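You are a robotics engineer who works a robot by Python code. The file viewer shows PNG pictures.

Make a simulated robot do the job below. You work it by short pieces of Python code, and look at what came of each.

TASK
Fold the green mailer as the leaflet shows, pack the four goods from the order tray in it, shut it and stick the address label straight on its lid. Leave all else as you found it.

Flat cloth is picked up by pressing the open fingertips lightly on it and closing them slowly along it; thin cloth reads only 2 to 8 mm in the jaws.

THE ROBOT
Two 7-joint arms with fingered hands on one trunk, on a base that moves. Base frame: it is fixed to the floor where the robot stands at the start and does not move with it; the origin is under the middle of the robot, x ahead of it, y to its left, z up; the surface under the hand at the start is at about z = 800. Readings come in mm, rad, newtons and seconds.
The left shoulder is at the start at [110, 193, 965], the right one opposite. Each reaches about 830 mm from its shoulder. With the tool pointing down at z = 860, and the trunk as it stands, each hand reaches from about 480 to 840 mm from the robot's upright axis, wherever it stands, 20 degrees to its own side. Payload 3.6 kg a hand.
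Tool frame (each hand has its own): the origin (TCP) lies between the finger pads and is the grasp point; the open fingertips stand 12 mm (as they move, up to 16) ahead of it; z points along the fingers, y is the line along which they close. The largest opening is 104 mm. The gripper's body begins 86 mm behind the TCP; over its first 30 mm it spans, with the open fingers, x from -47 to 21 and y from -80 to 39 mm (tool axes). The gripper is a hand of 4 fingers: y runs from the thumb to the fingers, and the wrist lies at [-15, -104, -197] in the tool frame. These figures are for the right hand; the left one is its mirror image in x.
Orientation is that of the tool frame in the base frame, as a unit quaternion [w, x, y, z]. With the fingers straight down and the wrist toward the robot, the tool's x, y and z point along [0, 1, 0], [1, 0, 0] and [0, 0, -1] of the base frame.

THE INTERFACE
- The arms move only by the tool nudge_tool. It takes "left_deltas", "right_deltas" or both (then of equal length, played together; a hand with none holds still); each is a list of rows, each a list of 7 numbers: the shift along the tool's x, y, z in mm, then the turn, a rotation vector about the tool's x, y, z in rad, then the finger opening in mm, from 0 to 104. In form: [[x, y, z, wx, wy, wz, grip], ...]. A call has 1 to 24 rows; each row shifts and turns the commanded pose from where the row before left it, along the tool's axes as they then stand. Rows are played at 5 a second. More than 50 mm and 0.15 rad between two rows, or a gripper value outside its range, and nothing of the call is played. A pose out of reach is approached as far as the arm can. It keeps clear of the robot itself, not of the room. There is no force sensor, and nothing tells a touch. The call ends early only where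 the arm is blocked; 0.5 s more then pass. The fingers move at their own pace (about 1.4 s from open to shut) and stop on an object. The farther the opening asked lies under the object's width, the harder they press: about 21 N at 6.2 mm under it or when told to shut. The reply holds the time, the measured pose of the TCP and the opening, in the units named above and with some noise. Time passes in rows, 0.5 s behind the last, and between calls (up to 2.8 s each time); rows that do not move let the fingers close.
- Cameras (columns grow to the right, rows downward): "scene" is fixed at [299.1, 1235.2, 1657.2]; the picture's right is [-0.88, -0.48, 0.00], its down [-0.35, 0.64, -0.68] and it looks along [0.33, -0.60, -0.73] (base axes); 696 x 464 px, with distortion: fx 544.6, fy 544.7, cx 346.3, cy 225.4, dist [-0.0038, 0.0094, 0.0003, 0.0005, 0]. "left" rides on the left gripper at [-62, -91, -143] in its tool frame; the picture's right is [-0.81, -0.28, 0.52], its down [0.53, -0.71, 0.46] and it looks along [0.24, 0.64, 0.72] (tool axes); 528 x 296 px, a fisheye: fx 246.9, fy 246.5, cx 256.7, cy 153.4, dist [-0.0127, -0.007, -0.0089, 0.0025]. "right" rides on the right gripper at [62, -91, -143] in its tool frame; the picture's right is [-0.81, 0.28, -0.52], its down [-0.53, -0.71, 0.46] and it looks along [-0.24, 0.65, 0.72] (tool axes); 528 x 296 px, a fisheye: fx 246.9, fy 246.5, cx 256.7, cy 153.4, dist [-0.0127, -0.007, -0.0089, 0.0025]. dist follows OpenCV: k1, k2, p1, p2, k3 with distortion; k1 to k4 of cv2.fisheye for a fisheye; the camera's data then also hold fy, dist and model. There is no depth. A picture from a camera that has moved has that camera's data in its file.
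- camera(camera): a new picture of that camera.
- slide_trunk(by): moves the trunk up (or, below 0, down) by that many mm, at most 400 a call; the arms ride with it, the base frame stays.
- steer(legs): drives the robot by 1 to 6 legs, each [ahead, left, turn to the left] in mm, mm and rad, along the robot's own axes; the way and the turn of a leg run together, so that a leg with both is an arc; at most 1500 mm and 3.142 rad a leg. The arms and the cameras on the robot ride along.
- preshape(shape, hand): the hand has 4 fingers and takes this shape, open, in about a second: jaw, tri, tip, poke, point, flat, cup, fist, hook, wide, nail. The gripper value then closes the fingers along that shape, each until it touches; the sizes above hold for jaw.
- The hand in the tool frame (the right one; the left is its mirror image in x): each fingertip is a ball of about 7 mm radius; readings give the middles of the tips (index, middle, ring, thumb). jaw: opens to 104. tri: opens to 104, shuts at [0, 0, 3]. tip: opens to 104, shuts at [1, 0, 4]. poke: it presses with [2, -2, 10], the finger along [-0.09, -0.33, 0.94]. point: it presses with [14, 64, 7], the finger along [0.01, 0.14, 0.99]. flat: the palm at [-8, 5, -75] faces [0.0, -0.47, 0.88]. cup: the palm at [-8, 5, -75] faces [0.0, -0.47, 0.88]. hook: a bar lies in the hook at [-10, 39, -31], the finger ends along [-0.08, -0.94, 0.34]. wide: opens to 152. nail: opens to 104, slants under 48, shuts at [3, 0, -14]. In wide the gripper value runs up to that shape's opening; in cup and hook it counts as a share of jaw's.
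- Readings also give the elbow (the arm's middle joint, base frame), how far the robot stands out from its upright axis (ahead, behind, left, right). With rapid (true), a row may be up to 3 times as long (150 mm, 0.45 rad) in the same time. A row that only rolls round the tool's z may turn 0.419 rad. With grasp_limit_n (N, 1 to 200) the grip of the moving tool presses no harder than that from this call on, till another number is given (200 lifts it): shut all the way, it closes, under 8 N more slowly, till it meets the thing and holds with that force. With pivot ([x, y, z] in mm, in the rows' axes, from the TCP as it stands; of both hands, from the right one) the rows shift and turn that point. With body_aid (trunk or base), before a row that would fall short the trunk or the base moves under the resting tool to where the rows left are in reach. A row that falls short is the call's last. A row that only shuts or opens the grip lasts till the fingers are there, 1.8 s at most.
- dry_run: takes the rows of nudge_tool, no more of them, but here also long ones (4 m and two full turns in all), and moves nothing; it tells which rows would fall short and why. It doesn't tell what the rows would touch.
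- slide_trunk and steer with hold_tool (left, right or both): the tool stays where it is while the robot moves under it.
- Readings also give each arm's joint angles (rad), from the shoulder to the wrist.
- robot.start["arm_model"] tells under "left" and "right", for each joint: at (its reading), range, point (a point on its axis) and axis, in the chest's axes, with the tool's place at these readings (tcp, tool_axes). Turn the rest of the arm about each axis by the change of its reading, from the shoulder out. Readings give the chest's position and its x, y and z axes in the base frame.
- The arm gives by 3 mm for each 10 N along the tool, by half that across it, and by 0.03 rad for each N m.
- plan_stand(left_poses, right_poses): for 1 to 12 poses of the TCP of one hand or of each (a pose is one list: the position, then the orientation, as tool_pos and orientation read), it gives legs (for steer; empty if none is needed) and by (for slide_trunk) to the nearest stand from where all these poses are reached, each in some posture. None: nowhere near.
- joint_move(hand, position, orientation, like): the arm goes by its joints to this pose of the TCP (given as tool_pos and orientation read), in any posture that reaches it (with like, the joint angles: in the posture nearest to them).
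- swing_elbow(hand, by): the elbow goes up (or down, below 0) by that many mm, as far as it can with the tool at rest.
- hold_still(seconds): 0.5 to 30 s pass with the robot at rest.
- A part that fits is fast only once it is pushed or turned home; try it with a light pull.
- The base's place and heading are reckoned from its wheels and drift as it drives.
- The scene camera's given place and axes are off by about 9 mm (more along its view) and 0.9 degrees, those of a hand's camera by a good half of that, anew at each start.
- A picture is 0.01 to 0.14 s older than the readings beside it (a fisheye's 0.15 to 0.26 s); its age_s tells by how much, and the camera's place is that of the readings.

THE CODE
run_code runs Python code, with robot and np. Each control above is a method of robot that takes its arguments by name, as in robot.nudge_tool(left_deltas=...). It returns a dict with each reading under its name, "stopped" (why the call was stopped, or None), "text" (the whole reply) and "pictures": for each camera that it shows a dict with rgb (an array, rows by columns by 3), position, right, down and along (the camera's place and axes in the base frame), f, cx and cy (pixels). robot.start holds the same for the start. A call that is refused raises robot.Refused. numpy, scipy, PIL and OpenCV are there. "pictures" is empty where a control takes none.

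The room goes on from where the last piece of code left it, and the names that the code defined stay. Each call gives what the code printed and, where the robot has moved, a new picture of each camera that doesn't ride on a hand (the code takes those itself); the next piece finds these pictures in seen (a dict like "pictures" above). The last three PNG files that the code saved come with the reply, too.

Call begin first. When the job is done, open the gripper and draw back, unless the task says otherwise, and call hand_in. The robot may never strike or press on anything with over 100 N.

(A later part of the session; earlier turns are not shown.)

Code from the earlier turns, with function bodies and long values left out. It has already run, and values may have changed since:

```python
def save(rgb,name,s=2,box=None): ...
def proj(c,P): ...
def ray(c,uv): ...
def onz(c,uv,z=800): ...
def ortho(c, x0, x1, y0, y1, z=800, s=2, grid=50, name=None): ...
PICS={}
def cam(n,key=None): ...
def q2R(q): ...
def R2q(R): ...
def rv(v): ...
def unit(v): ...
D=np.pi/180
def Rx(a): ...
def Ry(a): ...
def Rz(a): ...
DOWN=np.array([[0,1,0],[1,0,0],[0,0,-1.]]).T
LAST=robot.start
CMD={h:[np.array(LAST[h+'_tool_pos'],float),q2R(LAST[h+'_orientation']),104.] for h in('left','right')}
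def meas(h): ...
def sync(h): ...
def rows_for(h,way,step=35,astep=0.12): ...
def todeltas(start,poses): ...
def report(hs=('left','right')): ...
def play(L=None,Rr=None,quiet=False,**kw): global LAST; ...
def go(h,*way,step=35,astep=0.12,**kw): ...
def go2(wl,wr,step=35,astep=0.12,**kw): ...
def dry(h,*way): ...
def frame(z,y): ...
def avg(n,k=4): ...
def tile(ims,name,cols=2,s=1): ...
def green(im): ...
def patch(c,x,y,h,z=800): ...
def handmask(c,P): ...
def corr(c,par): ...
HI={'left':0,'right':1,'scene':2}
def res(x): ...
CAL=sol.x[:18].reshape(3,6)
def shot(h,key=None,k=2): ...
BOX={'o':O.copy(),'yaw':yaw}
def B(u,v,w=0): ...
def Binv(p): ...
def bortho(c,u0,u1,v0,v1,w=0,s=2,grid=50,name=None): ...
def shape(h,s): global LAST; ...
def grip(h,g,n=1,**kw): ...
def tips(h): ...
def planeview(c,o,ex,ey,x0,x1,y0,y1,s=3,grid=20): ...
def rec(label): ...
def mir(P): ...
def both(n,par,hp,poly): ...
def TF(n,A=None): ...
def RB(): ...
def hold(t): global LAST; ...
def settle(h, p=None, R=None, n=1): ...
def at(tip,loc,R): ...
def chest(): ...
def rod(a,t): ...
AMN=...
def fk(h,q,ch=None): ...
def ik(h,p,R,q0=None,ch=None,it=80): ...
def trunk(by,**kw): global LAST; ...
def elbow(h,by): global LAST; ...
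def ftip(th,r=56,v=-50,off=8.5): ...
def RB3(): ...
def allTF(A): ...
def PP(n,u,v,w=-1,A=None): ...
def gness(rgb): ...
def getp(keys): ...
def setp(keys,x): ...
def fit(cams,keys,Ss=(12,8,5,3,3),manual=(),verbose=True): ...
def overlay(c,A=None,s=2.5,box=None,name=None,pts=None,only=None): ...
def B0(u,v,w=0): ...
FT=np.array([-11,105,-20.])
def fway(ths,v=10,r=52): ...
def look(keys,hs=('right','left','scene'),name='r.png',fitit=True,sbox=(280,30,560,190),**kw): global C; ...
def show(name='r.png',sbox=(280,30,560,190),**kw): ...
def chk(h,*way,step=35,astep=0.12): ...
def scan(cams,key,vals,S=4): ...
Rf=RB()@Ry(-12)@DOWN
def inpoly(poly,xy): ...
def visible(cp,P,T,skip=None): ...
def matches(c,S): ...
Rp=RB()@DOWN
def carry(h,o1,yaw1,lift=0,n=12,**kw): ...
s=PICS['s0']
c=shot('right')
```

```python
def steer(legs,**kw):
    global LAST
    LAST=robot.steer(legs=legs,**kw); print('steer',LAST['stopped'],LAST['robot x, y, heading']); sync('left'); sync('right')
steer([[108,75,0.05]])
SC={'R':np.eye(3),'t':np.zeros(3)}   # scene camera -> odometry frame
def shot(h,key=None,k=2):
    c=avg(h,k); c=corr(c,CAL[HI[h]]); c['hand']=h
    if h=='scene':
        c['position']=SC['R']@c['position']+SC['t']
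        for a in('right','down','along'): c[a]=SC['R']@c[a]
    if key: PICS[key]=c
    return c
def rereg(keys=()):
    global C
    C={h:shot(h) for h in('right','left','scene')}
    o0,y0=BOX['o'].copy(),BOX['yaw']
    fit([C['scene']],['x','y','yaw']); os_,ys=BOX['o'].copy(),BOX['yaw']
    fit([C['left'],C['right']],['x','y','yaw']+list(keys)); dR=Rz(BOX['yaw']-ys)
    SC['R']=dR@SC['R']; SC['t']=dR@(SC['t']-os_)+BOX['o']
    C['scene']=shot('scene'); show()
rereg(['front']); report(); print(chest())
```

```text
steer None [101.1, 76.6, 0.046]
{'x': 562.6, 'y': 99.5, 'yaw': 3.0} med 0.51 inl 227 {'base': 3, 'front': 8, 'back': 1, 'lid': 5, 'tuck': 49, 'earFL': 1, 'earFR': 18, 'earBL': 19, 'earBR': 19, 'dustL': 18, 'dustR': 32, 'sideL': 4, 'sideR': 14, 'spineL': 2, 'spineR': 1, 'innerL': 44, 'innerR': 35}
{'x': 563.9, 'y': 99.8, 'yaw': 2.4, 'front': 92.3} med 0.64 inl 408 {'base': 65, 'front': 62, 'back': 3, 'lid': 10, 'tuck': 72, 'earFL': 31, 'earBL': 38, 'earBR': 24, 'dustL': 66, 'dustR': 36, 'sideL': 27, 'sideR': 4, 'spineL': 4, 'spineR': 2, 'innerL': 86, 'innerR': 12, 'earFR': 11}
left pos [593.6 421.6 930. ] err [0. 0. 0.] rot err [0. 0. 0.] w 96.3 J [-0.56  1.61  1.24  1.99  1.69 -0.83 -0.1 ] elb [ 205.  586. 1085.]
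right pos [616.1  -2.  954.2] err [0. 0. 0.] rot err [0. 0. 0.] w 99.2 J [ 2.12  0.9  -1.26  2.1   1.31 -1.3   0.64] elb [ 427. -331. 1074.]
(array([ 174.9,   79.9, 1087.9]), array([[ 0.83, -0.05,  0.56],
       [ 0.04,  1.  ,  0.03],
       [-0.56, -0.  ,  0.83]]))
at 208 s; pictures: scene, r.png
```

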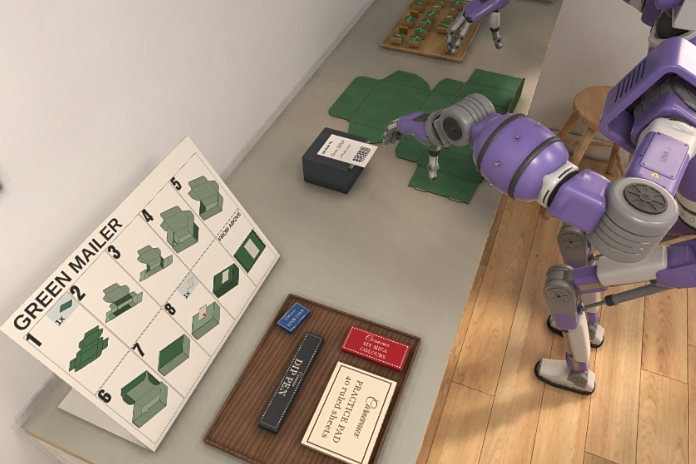

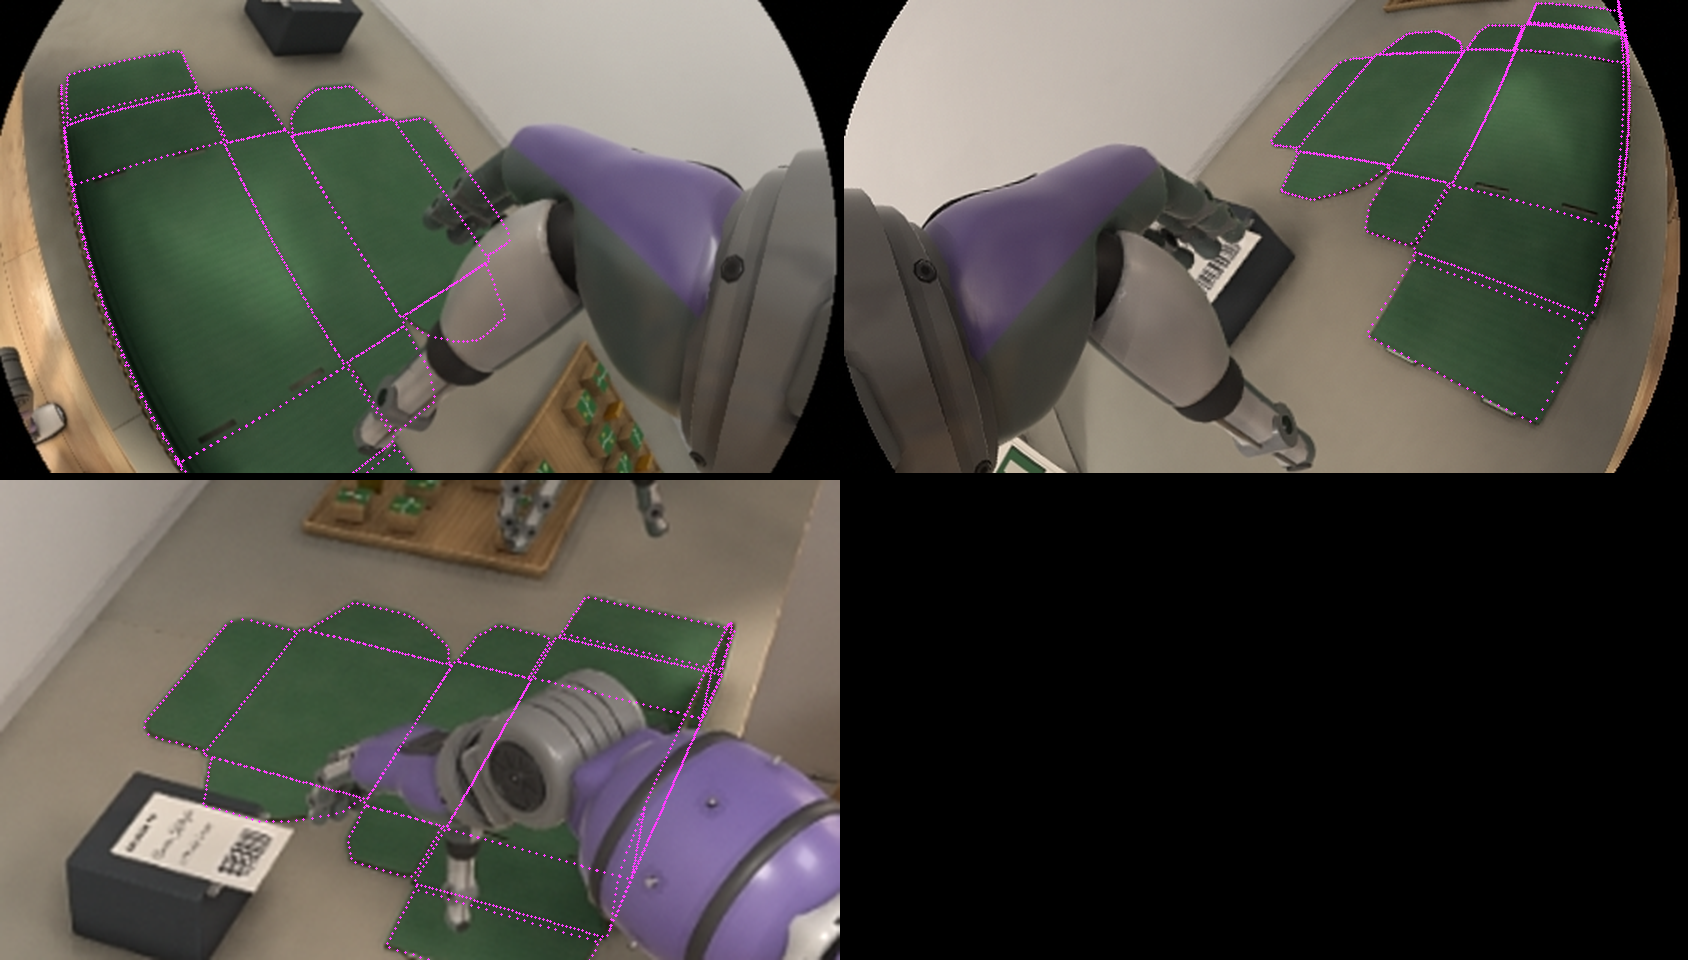

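```python
RL=RB()@Rz(-75)@DOWN
assert chk('left',(B(20,120,130),RL,80),(B(30,0,110),RL),(B(30,0,25),RL))
go('right',(B(100,-230,130),RB()@Rz(60)@DOWN),quiet=True)
go('left',(B(20,120,130),RL,80),(B(30,0,110),RL),(B(30,0,25),RL),quiet=True); settle('left')
go('left',(B(30,0,6.5),None),step=5); print(Binv(tips('left')))
shape('right','nail'); grip('right',44,3); hold(1); TH=np.array(LAST['right_fingertips'][3]); print(LAST['right_fingertips'])
Rn=RB()@Rz(68)@Ry(-10)@DOWN; dn=RB()@Rz(68)@np.array([1,0,0.])
E=B(226,-171,0)
assert chk('right',(at(E-dn*18+[0,0,50],TH,Rn),Rn),(at(E+dn*15+[0,0,5],TH,Rn),Rn))
sync('right'); go('right',(at(E-dn*18+[0,0,50],TH,Rn),Rn),(at(E-dn*18+[0,0,16],TH,Rn),Rn),quiet=True); settle('right')
for w in(10,8,6,5,4,3):
    go('right',(at(E-dn*18+[0,0,w],TH,Rn),Rn),quiet=True); print(w,Binv(tips('right')[3]),(meas('right')[0]-CMD['right'][0]),LAST['right_fingertips'][3])
look([],fitit=False,hs=('right','left')); show(only=[])
```

```text
chk left ok [-0.83  2.51  1.21  1.87  1.71 -0.64 -0.17] elbow [ 441.  448. 1106.]
left pos [593.5  98.3 814.1] err [-0.39 -2.76  5.  ] rot err [-0.42 -0.3  -0.03] w 76.1 J [-0.84  2.53  1.17  1.85  1.7  -0.58 -0.17] elb [ 442.  441. 1106.]
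[[ 35.81 -49.54   7.38]
 [ 52.36 -45.62   8.93]
 [ 68.13 -42.3   12.58]
 [ 17.51  43.29   7.9 ]]
[[1.2, 29.4, -14.7], [-8.8, -3.6, -46.8], [-24.6, -7.1, -55.4], [1.1, -30.3, -15.4]]
chk right ok [ 1.87  0.35 -1.13  0.54  1.91 -1.14 -1.24] elbow [ 495. -180. 1005.]
10 [ 219.53 -187.79   11.32] [ 0.25 -0.09  1.3 ] [1.1, -30.3, -15.4]
8 [ 218.19 -186.23    6.92] [-1.15  1.41 -1.1 ] [1.1, -30.3, -15.4]
6 [ 218.96 -187.07    6.52] [-0.35  0.61  0.5 ] [1.1, -30.3, -15.4]
5 [ 219.12 -185.89    6.33] [-0.55  0.61  1.3 ] [1.2, -29.1, -15.2]
4 [ 219.26 -186.04    6.24] [-0.25  0.41  2.2 ] [1.2, -29.1, -15.2]
3 [ 219.12 -186.24    7.01] [-0.15  0.71  3.5 ] [1.3, -29.6, -15.7]
at 227 s; pictures: scene, r.png
```

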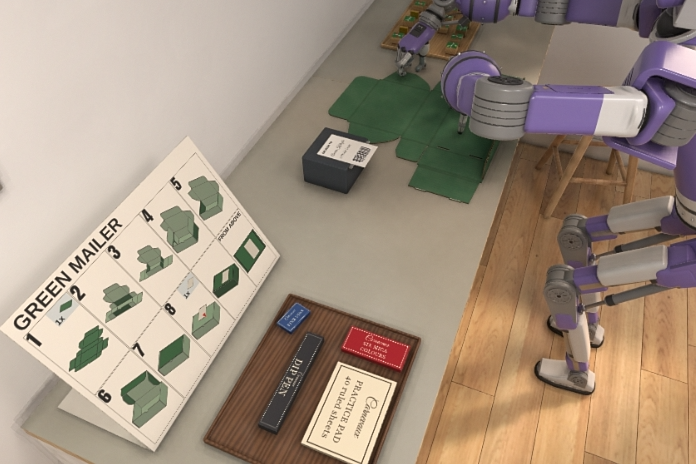

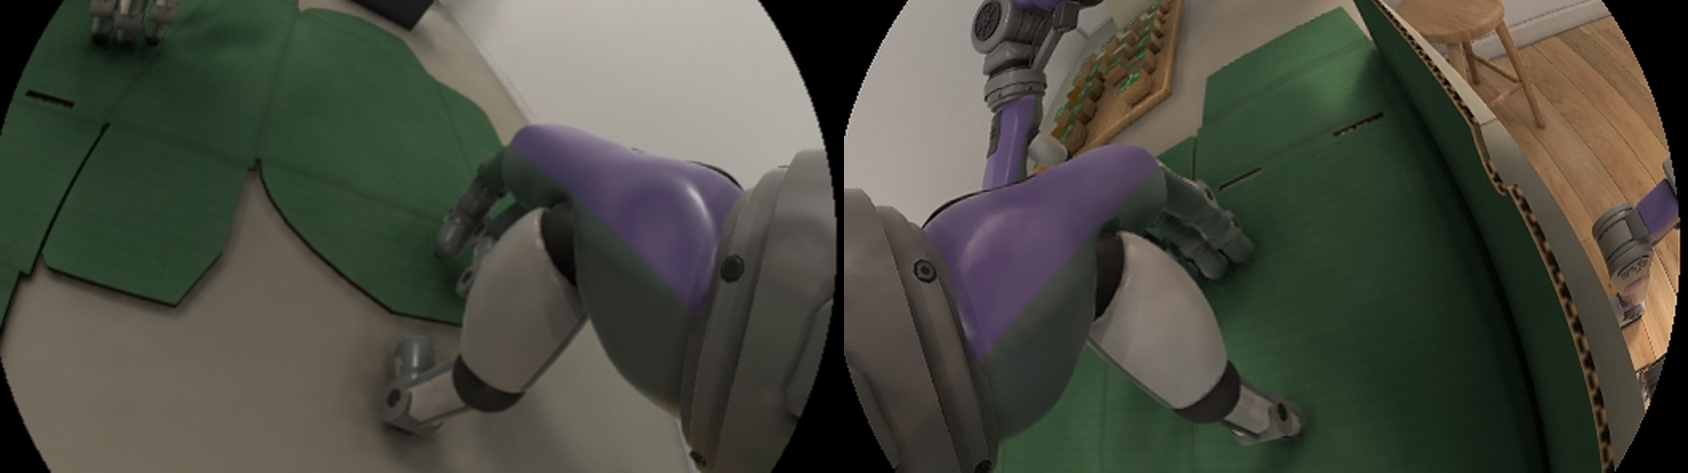

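```python
ims=[]
for d in(-14,-10,-6,-2,2):
    go('right',(at(E+dn*d+[0,0,5.3],TH,Rn),Rn),quiet=True,step=3); print(d,Binv(tips('right')[3]),(meas('right')[0]-CMD['right'][0]),LAST['right_fingertips'][3],LAST['right_fingertips'][0])
    ims.append(overlay(shot('right'),s=3,box=(170,110,340,296),only=[]))
tile(ims,'r.png',3)
```

```text
-14 [ 219.76 -182.9     5.08] [-1.2   1.35  1.2 ] [0.8, -30.8, -14.0] [1.2, 29.4, -14.7]
-10 [ 221.61 -177.68    5.98] [-0.34  1.28  1.  ] [1.9, -29.3, -14.9] [1.2, 29.4, -14.7]
-6 [ 223.87 -175.47    6.19] [-0.58  0.11  1.1 ] [0.8, -29.2, -15.0] [1.2, 29.4, -14.7]
-2 [ 223.63 -170.64    6.42] [-2.42  1.14  1.2 ] [0.8, -29.2, -15.0] [1.2, 29.4, -14.7]
2 [ 227.93 -166.48    5.36] [0.03 1.67 0.  ] [0.4, -29.0, -15.2] [1.2, 29.4, -14.7]
at 232 s; pictures: scene, r.png
```

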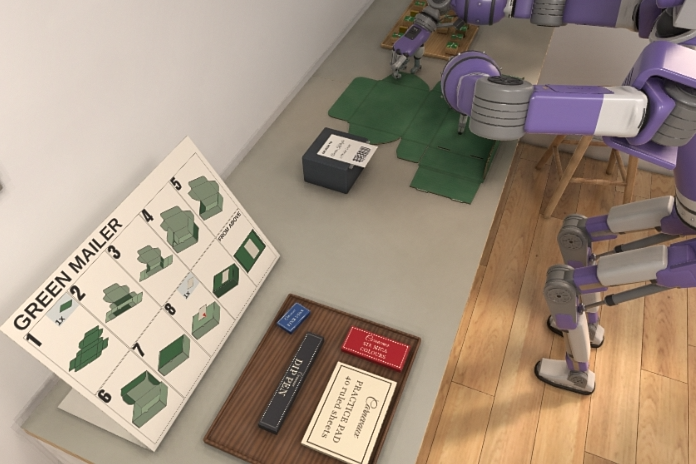

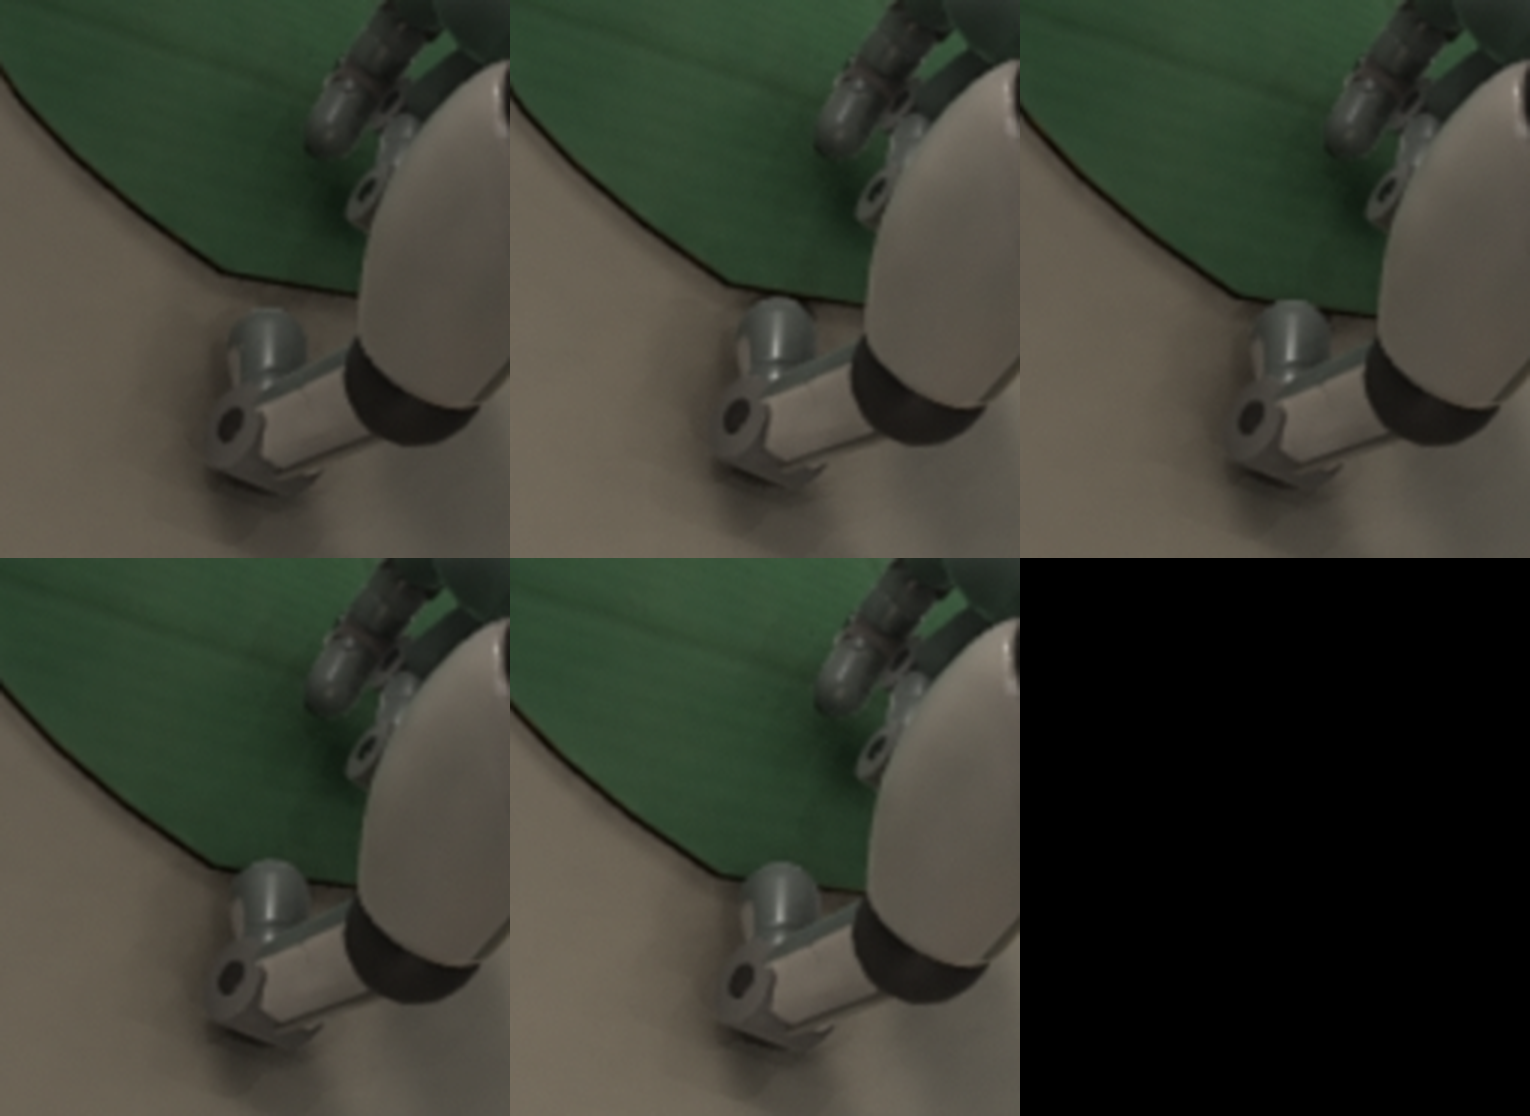

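```python
look(['x','y','yaw'],Ss=(5,3,3))
print(Binv(tips('right')))
tile([overlay(C['right'],s=5,box=(170,130,340,296),pts=tips('right'),only=['dustR']),overlay(C['scene'],s=10,box=(370,40,450,120),pts=tips('right'),only=[])],'l.png',2)
```

```text
{'x': 563.4, 'y': 101.2, 'yaw': 2.8} med 0.69 inl 229 {'back': 2, 'lid': 12, 'tuck': 67, 'earBL': 21, 'earBR': 24, 'dustL': 53, 'dustR': 27, 'earFR': 2, 'sideR': 3, 'spineR': 1, 'innerR': 41, 'base': 14, 'front': 14, 'earFL': 11, 'sideL': 10, 'spineL': 2, 'innerL': 43}
[[ 248.31 -116.05   14.95]
 [ 242.89 -154.98   40.92]
 [ 255.57 -165.57   48.85]
 [ 227.05 -169.6     5.36]]
at 232 s; pictures: r.png, l.png
```

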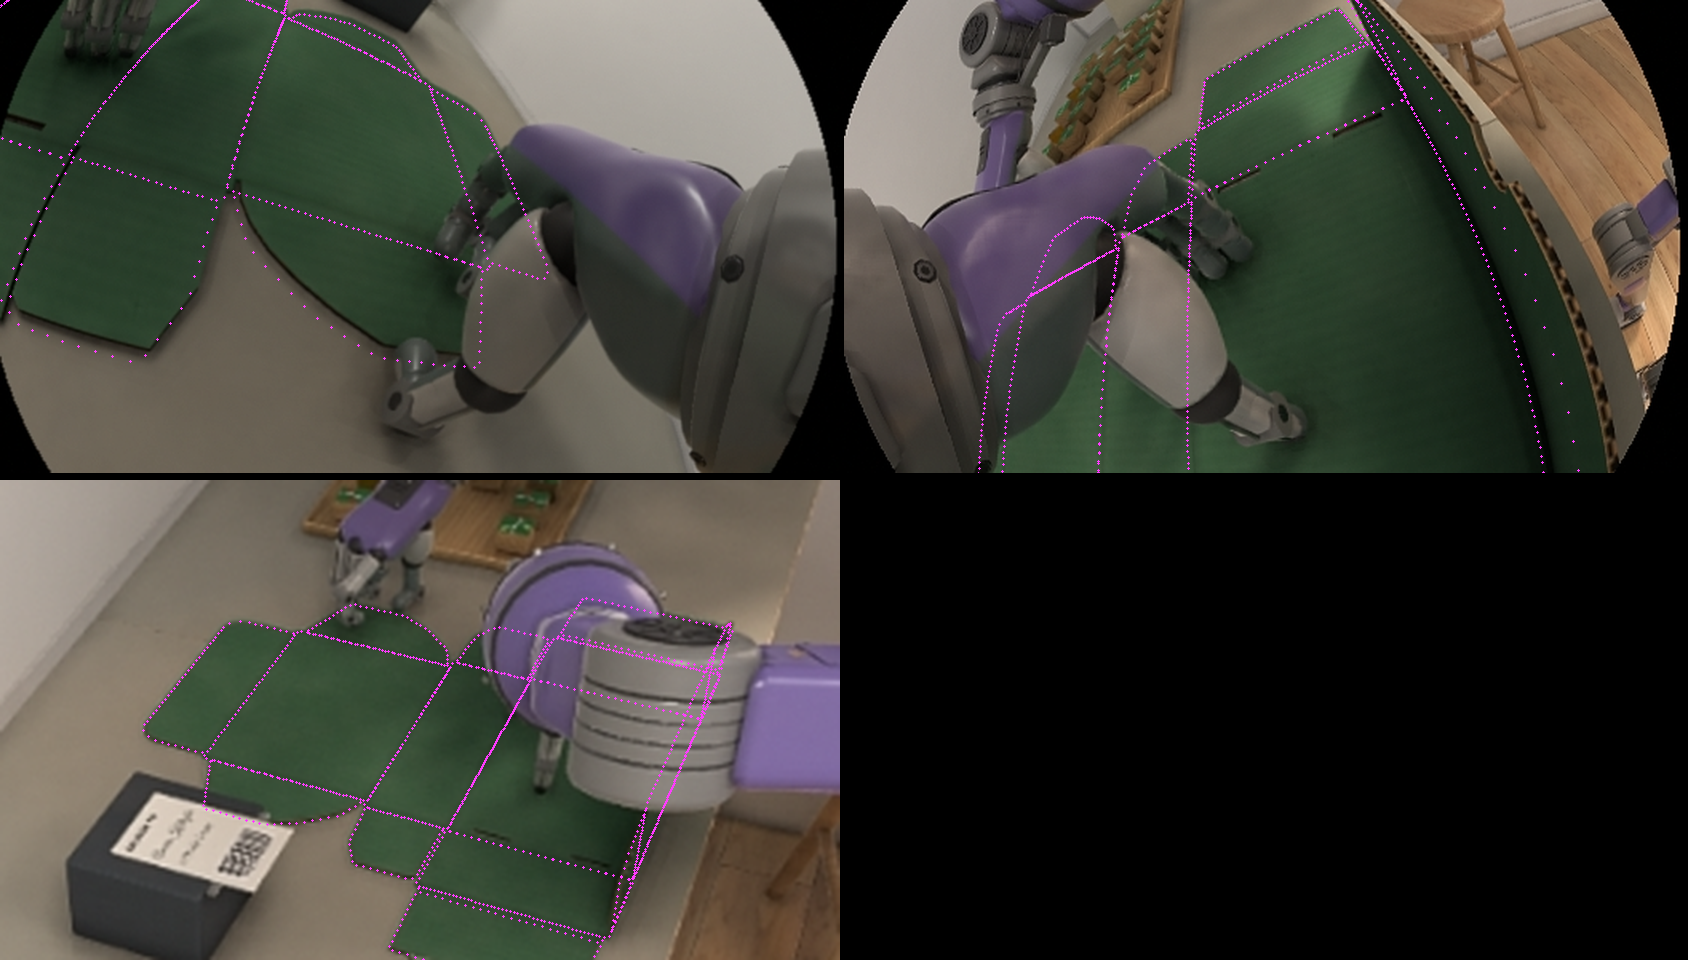

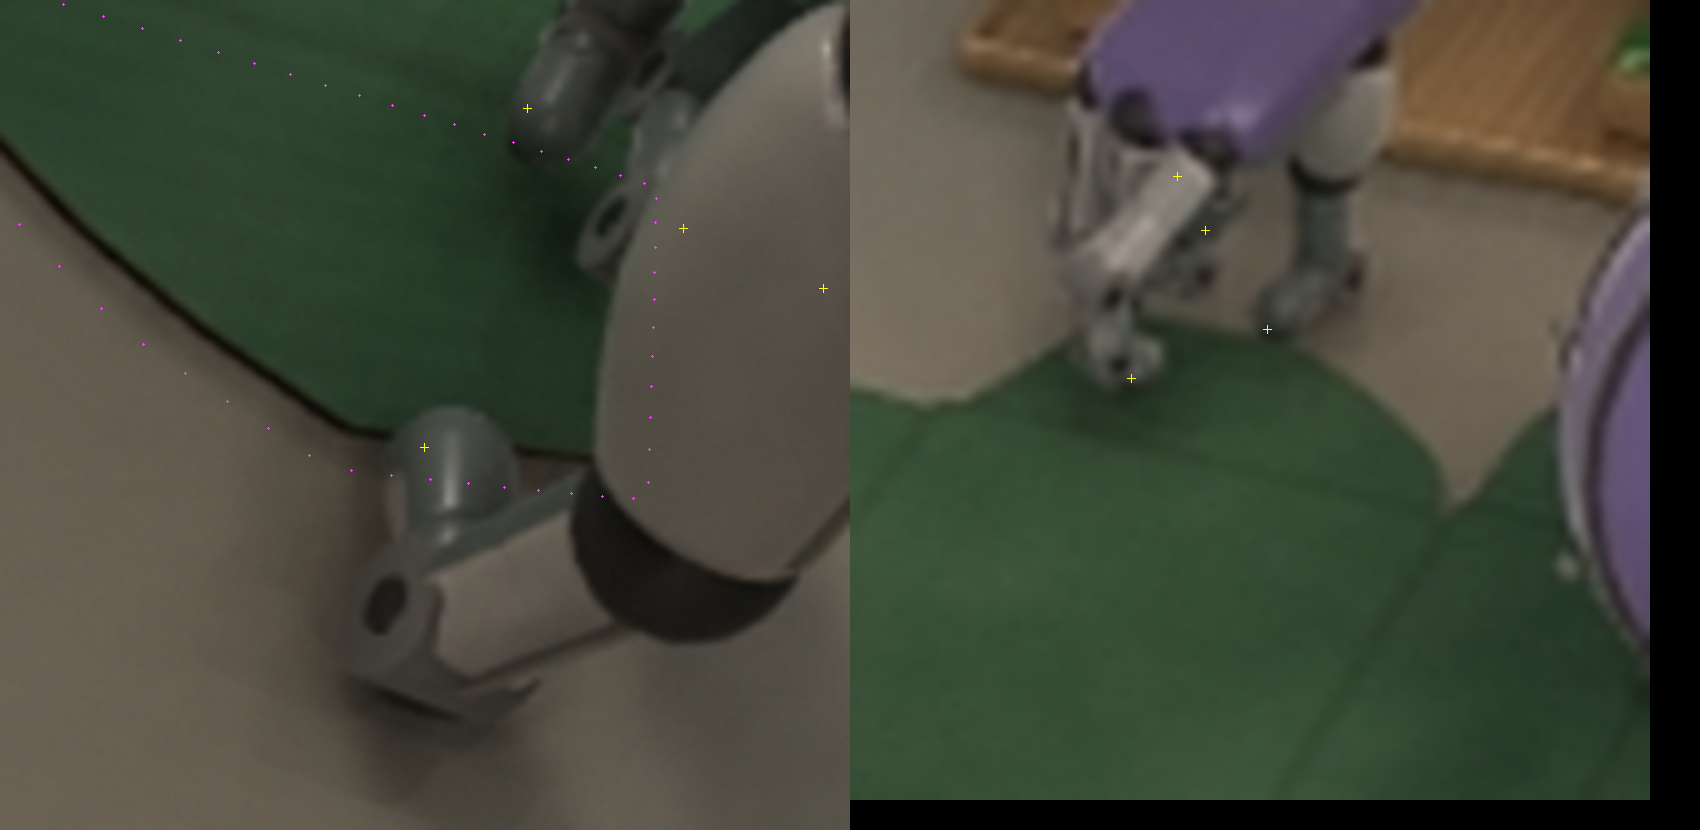

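```python
sv=(BOX['o'].copy(),BOX['yaw']); fit([C['right']],['x','y','yaw']); print(Binv(tips('right')[3])); BOX['o'],BOX['yaw']=sv
BOX['o'][:2]=[563.9,99.8]; BOX['yaw']=2.4
ims=[]
for d in(5,8,11,14,17,20):
    go('right',(at(E+dn*d+[0,0,4.5],TH,Rn),Rn),quiet=True,step=3); print(d,Binv(tips('right')[3]),(meas('right')[0]-CMD['right'][0]),LAST['right_fingertips'][3],LAST['right_fingertips'][0])
    ims.append(overlay(shot('right'),s=3,box=(170,110,340,296),only=[]))
    if np.linalg.norm(meas('right')[0]-CMD['right'][0])>6 or LAST['right_fingertips'][3][1]<-35: break
tile(ims,'r.png',3)
```

```text
{'x': 563.8, 'y': 104.4, 'yaw': 3.6} med 0.62 inl 63 {'back': 1, 'lid': 6, 'tuck': 19, 'earBL': 2, 'earBR': 20, 'dustL': 34, 'dustR': 19}
[ 224.05 -176.02    5.36]
5 [ 228.41 -164.11    4.65] [-0.47  0.75  0.3 ] [0.7, -28.6, -14.9] [1.2, 29.4, -14.7]
8 [ 227.75 -162.64    4.27] [-1.68  0.22  0.7 ] [0.9, -29.7, -14.3] [1.2, 29.4, -14.7]
11 [ 230.75 -160.95    5.04] [ 0.21 -0.8   1.4 ] [0.9, -29.7, -14.3] [1.2, 29.4, -14.7]
14 [ 229.9  -157.54    5.45] [-1.79 -0.23  1.9 ] [0.9, -29.7, -14.3] [1.2, 29.4, -14.7]
17 [ 232.15 -153.9     4.34] [-0.7   0.64  0.7 ] [0.9, -29.7, -14.3] [1.2, 29.4, -14.7]
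20 [ 232.04 -152.12    3.69] [-1.91 -0.38  0.1 ] [0.9, -29.7, -14.3] [1.2, 29.4, -14.7]
at 235 s; pictures: scene, r.png
```

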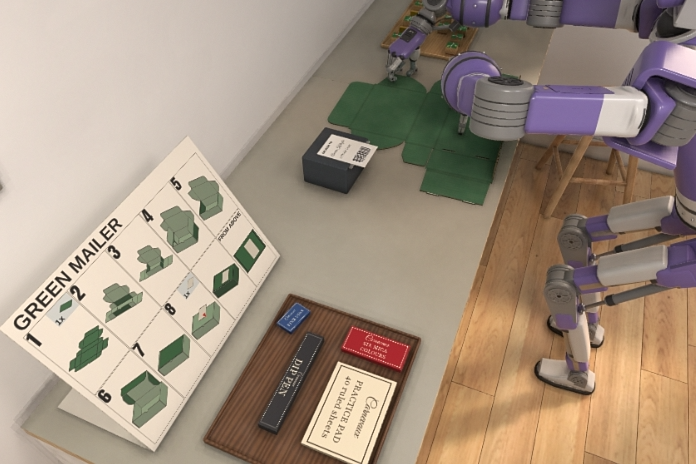

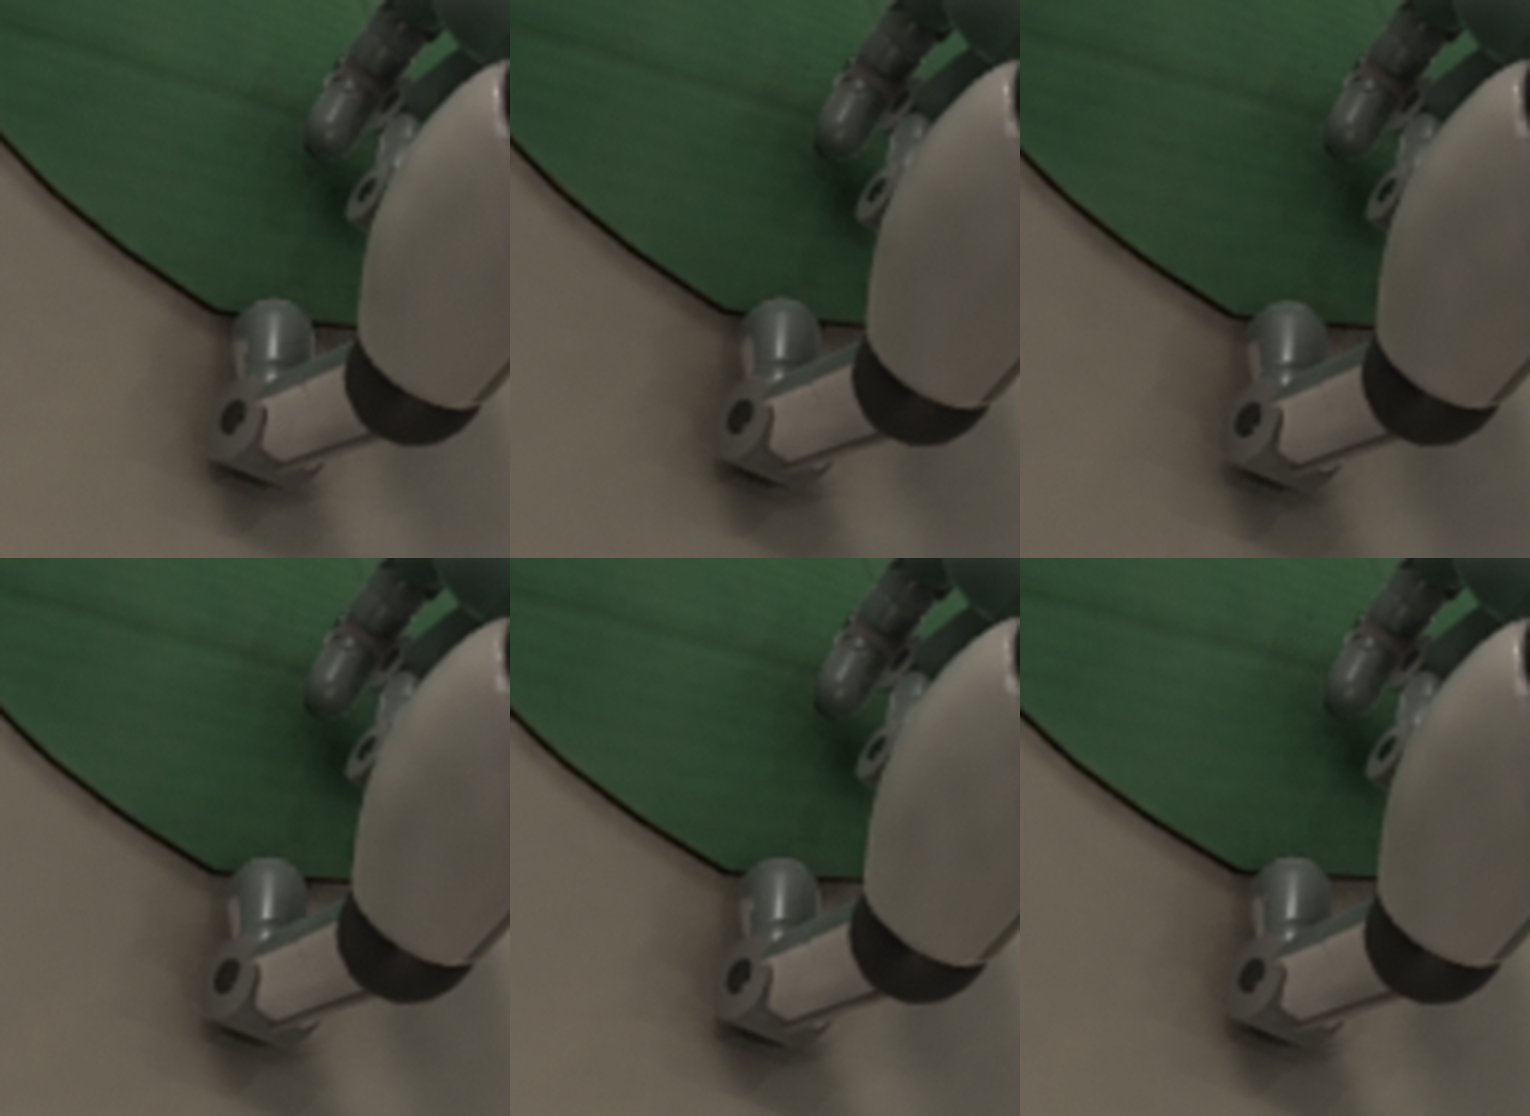

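```python
go('right',(at(E-dn*15+[0,0,8],TH,Rn),Rn),(at(E-dn*30+[0,0,70],TH,Rn),Rn),quiet=True)
go('left',(CMD['left'][0]+[0,0,30],None),quiet=True,step=10); sync('left')
go('left',(B(30,20,120),None),quiet=True)
RP=RB()@DOWN
chk('left',(B(-60,40,130),RB()@Rz(-30)@DOWN,50),(B(-77,20,120),RP,50),(B(-77,20,45),RP,50),(B(-77,20,130),RB()@Ry(10)@DOWN,50))
go('left',(B(-60,40,130),RB()@Rz(-30)@DOWN,50))
BOX['yaw']=7; BOX['o'][1]+=3
look(['x','y','yaw','front'])
```

```text
chk left row 6 of 18 short 2.4 0.3 [-0.32  2.42  1.11  2.46  1.22 -0.97  1.36]
left pos [501.1 136.7 935.5] err [-1.18 -0.55  2.9 ] rot err [-0.12  0.2   0.18] w 49.4 J [-0.33  2.41  1.13  2.48  1.23 -0.99  1.36] elb [ 378.  471. 1218.]
{'x': 558.6, 'y': 101.6, 'yaw': 8.0, 'front': 89.1} med 0.84 inl 433 {'back': 4, 'lid': 16, 'tuck': 87, 'earBL': 51, 'earBR': 59, 'dustL': 47, 'dustR': 98, 'sideR': 27, 'spineR': 4, 'innerR': 81, 'base': 73, 'front': 119, 'earFR': 37, 'sideL': 14, 'spineL': 3, 'innerL': 46, 'earFL': 20}
at 241 s; pictures: scene, r.png
```

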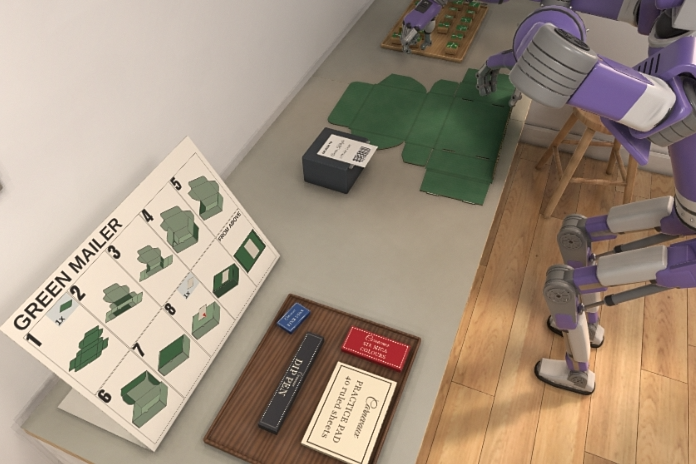

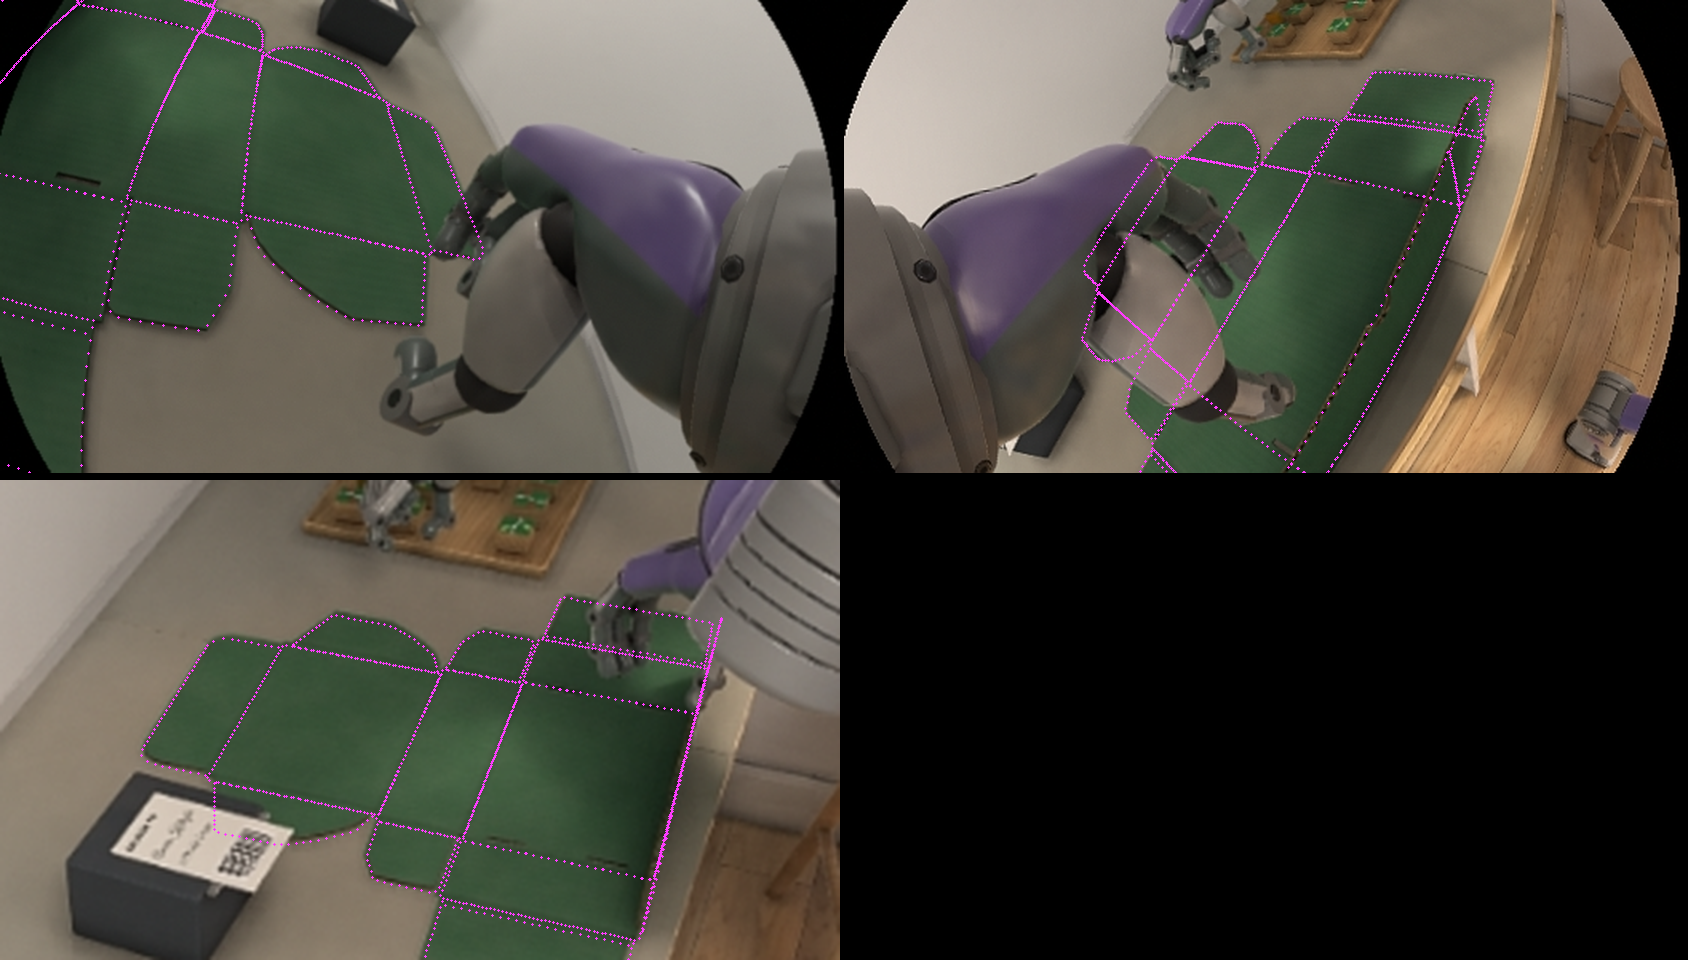

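```python
RP=RB()@Ry(4)@DOWN
assert chk('left',(B(-72,-15,105),RB()@Rz(-15)@Ry(4)@DOWN,50),(B(-77,-20,90),RP,50),(B(-77,-20,45),RP,50),(B(-62,-20,130),RB()@Ry(14)@DOWN,50))
sync('left'); go('left',(B(-72,-15,105),RB()@Rz(-15)@Ry(4)@DOWN,50),(B(-77,-20,90),RP,50),(B(-77,-20,45),RP,50),step=20,quiet=True); settle('left'); report(['left'])
grip('left',0,2,grasp_limit_n=16); print(LAST['left_width'])
carry('left',np.array([563,98,802.6]),3.0,n=6,quiet=True)
look(['x','y','yaw','front'],name='l.png')
PIN=[CMD['left'][0].copy(),CMD['left'][1].copy()]
def tiltway(a,piv=367,n=8,a0=0):
    P=B(piv,0,-2.6); out=[]
    for t in np.linspace(a0,a,n+1)[1:]:
        Rr=RB()@Ry(t)@RB().T; out.append((P+Rr@(PIN[0]-P),Rr@PIN[1]))
    return out
assert chk('left',*tiltway(11))
go('left',*tiltway(11),step=12)
look([],fitit=False); show(only=[])
```

```text
chk left row 1 of 12 short 4.6 0.6 [-0.79  2.51  1.57  2.46  1.14 -1.46  1.52]
Traceback (most recent call last):
  File "code40", line 3, in <module>
    assert chk('left',(B(-72,-15,105),RB()@Rz(-15)@Ry(4)@DOWN,50),(B(-77,-20,90),RP,50),(B(-77,-20,45),RP,50),(B(-62,-20,130),RB()@Ry(14)@DOWN,50))
           ~~~^^^^^^^^^^^^^^^^^^^^^^^^^^^^^^^^^^^^^^^^^^^^^^^^^^^^^^^^^^^^^^^^^^^^^^^^^^^^^^^^^^^^^^^^^^^^^^^^^^^^^^^^^^^^^^^^^^^^^^^^^^^^^^^^^^^^^
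AssertionError
at 241 s; pictures: none, as the robot has not moved
```

```python
def chest_at(dx=0,dy=0,dz=0):
    cp,cR=chest(); hd=LAST['robot x, y, heading'][2]; Rh=Rz(hd/D)
    return cp+Rh@np.array([dx-0.24*dz,dy,dz]),Rh@Ry(-0.056*dz)@Rh.T@cR
def postures(h,p,R,ch=None,n=25,seed=0):
    rng=np.random.default_rng(seed); rg=AMN[h]['rg']; out=[]
    for i in range(n):
        q0=rg[:,0]+(rg[:,1]-rg[:,0])*(0.1+0.8*rng.random(7)); q,e,a,pts=ik(h,p,R,q0,ch,it=60)
        if e<1 and a<0.5: out.append((np.minimum(q-rg[:,0],rg[:,1]-q).min(),q,pts[3]))
    out.sort(key=lambda t:-t[0]); return out
Rn2=RB()@Rz(60)@Ry(-35)@DOWN
for dz in(0,50,100):
    ch=chest_at(0,0,dz); print('dz',dz)
    for nm,h,p,R in(('pinch','left',B(-77,0,45),RB()@Ry(4)@DOWN),('lifted','left',B(-62,0,130),RB()@Ry(14)@DOWN),('thumb','right',at(B(215,-155,8),TH,Rn2),Rn2)):
        o=postures(h,p,R,ch,n=14)
        print(nm,len(o),[(round(m,2),q.round(1).tolist(),e.round().tolist()) for m,q,e in o[:2]])
```

```text
dz 0
pinch 2 [(np.float64(0.06), [2.0, 0.4, -1.5, 2.4, -2.2, 1.9, -1.2], [475.0, 369.0, 1024.0]), (np.float64(0.06), [2.0, 0.4, -1.5, 2.4, -2.2, 2.0, -1.2], [474.0, 369.0, 1023.0])]
lifted 1 [(np.float64(0.08), [2.1, 0.4, -1.3, 2.2, -1.8, 1.9, -1.3], [476.0, 379.0, 1077.0])]
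thumb 11 [(np.float64(0.77), [1.5, 0.4, -0.5, 0.8, 1.8, -1.1, -1.3], [457.0, -199.0, 922.0]), (np.float64(0.75), [1.5, 0.3, -0.4, 0.8, 1.7, -1.1, -1.3], [457.0, -194.0, 919.0])]
dz 50
pinch 7 [(np.float64(0.19), [2.3, 0.3, -2.0, 2.3, -2.2, 1.5, -0.9], [472.0, 342.0, 1175.0]), (np.float64(0.06), [0.6, -0.3, -0.6, 2.3, 2.5, 1.9, -2.9], [206.0, 159.0, 838.0])]
lifted 3 [(np.float64(0.11), [1.9, 0.4, -1.3, 2.2, -2.0, 1.9, -1.4], [460.0, 382.0, 1086.0]), (np.float64(0.06), [1.9, 0.4, -1.3, 2.2, -2.0, 1.9, -1.4], [459.0, 379.0, 1072.0])]
thumb 11 [(np.float64(0.35), [1.7, -0.0, 1.3, 0.4, 0.1, -1.4, -1.8], [478.0, -121.0, 1009.0]), (np.float64(0.34), [1.6, 0.2, -0.3, 0.4, 1.7, -1.2, -1.6], [468.0, -159.0, 995.0])]
dz 100
pinch 6 [(np.float64(0.29), [2.2, 0.2, -2.1, 2.2, -2.3, 1.4, -0.9], [465.0, 333.0, 1197.0]), (np.float64(0.12), [1.4, 0.4, -1.5, 2.2, -2.7, 1.9, -1.5], [395.0, 379.0, 1005.0])]
lifted 3 [(np.float64(0.16), [1.8, 0.4, -1.4, 2.2, -2.2, 1.8, -1.4], [439.0, 385.0, 1097.0]), (np.float64(0.05), [1.6, 0.4, -1.3, 2.2, -2.3, 2.0, -1.5], [430.0, 376.0, 1063.0])]
thumb 0 []
at 241 s; pictures: none, as the robot has not moved
```

```python
def dchk(h,*way,verbose=False):
    st,ast=30,0.1
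    while True:
        ps=rows_for(h,way,st,ast)
        if len(ps)<=24 or st>2000: break
        st*=1.25; ast*=1.25
    t=robot.dry_run(**{h+'_deltas':todeltas(CMD[h],ps[:24])})['text']; ok=t.startswith('every row')
    if not ok or verbose: print(h,len(ps),'rows:',t.split('\n')[0])
    return ok
trunk(50,hold_tool='left')
print(dchk('left',(B(-72,-15,105),RB()@Rz(-15)@Ry(4)@DOWN,50),(B(-77,-20,90),RP,50),(B(-77,-20,45),RP,50),(B(-62,-20,130),RB()@Ry(14)@DOWN,50)))
print(dchk('right',(at(B(195,-190,60),TH,Rn2),Rn2),(at(B(215,-155,8),TH,Rn2),Rn2)))
```

```text
None [166.4, 80.0, 1133.9] [0.8537, 0.0408, -0.5192] [-357.0, 179.0]
left pos [502.8 138.2 931.8] err [0. 0. 0.] rot err [0. 0. 0.] w 49.4 J [-0.49  2.44  1.05  2.48  1.   -0.98  1.46] elb [ 390.  467. 1242.]
right pos [797.8 -57.  911.4] err [0. 0. 0.] rot err [0. 0. 0.] w 43.7 J [ 1.74  0.38 -0.51  0.75  1.37 -1.45 -1.09] elb [ 481. -199. 1036.]
left 12 rows: left hand would fall short: row 3, 4, 5, 6, 7, 10, 11 (row 3: joint 2 at its end (1 is at the shoulder); short by 13.0 mm and 0.07 rad; another posture of the arm reaches the last pose; with body_aid the robot looks for a place from which the rows are in reach)
False
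True
at 242 s; pictures: scene
```

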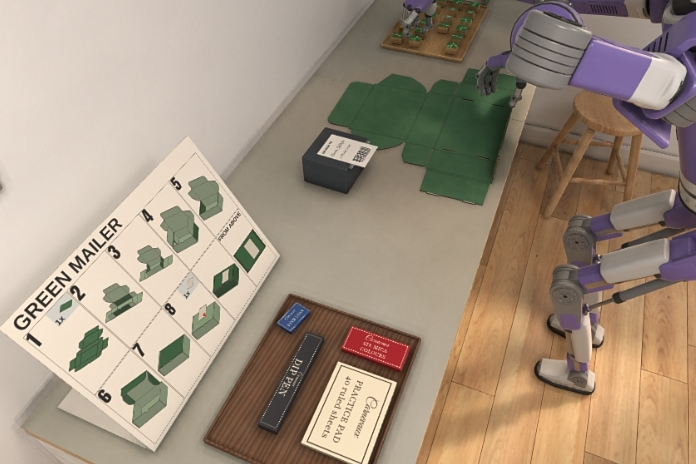

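```python
def jmove(h,p,R,like=None):
    global LAST
    kw={} if like is None else {'like':[float(v) for v in like]}
    LAST=robot.joint_move(hand=h,position=[float(v) for v in p],orientation=R2q(R),**kw); print('jm',LAST['stopped']); CMD[h][0]=np.array(p,float); CMD[h][1]=R; report([h]); sync(h)
Rt=Rz(-25)@DOWN
assert dchk('left',([540,400,1050],Rt))
go('left',([520,250,1000],None),([540,400,1050],Rt))
q,e,a,pts=ik('left',np.array([560,330,1040.]),Rt,[2.3,0.8,-1.3,2.1,1.3,-1.5,0.9]); print(q,e,a,pts[3])
jmove('left',[560,330,1040],Rt,q)
```

```text
left pos [ 539.9  403.6 1052.1] err [-0.1  3.6  2.1] rot err [ 0.07  0.32 -0.22] w 49.4 J [-0.03  1.68  0.95  2.06  1.76 -1.22  0.12] elb [ 205.  581. 1161.]
[ 2.17  1.3  -1.22  2.15  1.56 -1.3   0.4 ] 0.0031376569942221043 0.000685047644907308 [ 270.16  571.25 1139.76]
jm None
left pos [ 561.3  331.9 1039. ] err [ 1.3  1.9 -1. ] rot err [-0.19 -0.12  0.25] w 49.4 J [ 2.05  1.29 -1.09  2.15  1.54 -1.32  0.4 ] elb [ 274.  565. 1131.]
at 249 s; pictures: scene
```

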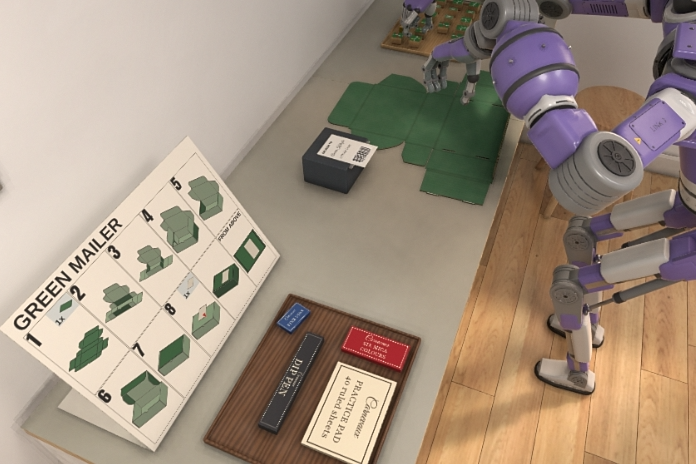

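```python
way=[(B(-50,60,150),RB()@Rz(-20)@Ry(4)@DOWN,50),(B(-72,-10,105),RB()@Rz(-5)@Ry(4)@DOWN,50),(B(-77,-10,90),RP,50),(B(-77,-10,45),RP,50)]
assert dchk('left',*way,(B(-62,-10,130),RB()@Ry(14)@DOWN,50))
go('left',*way,step=25,quiet=True); settle('left'); report(['left'])
look(['x','y','yaw','front'],Ss=(4,3,3)); print(Binv(meas('left')[0]))
grip('left',0,2,grasp_limit_n=16); print(LAST['left_width'])
carry('left',np.array([563,98,802.6]),3.0,n=6,quiet=True)
look(['x','y','yaw','front'],name='l.png')
PIN=[CMD['left'][0].copy(),CMD['left'][1].copy()]
def tiltway(a,piv=367,n=8,a0=0):
    P=B(piv,0,-2.6); out=[]
    for t in np.linspace(a0,a,n+1)[1:]:
        Rr=RB()@Ry(t)@RB().T; out.append((P+Rr@(PIN[0]-P),Rr@PIN[1]))
    return out
assert dchk('left',*tiltway(11))
go('left',*tiltway(11),step=12)
look([],fitit=False); show(only=[])
```

```text
left pos [483.6  83.5 847.1] err [-0.15  2.53 -0.5 ] rot err [-0.2  -0.11  0.14] w 49.4 J [ 2.04  0.33 -1.79  2.32  0.86 -1.74  2.1 ] elb [ 476.  360. 1095.]
{'x': 562.6, 'y': 100.5, 'yaw': 8.4, 'front': 89.7} med 0.65 inl 516 {'lid': 15, 'tuck': 144, 'earFL': 49, 'earBL': 39, 'earBR': 59, 'dustL': 54, 'dustR': 85, 'sideL': 26, 'sideR': 17, 'spineL': 4, 'spineR': 4, 'innerL': 87, 'innerR': 64, 'base': 34, 'front': 84, 'earFR': 26, 'back': 1}
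[-80.68  -5.26  44.5 ]
0.0
{'x': 557.3, 'y': 106.7, 'yaw': 5.6, 'front': 88.1} med 0.63 inl 514 {'back': 2, 'lid': 18, 'tuck': 146, 'earFL': 51, 'earBL': 39, 'earBR': 59, 'dustL': 49, 'dustR': 92, 'sideL': 26, 'sideR': 17, 'spineL': 4, 'spineR': 4, 'innerL': 74, 'innerR': 58, 'base': 31, 'front': 96, 'earFR': 26}
left pos [498.8  91.4 932.5] err [-0.97  3.72  1.19] rot err [-0.31 -0.11 -0.08] w 0.0 J [ 2.2   0.45 -1.56  2.21  1.28 -1.62  1.76] elb [ 462.  396. 1152.]
at 259 s; pictures: scene, l.png, r.png
```

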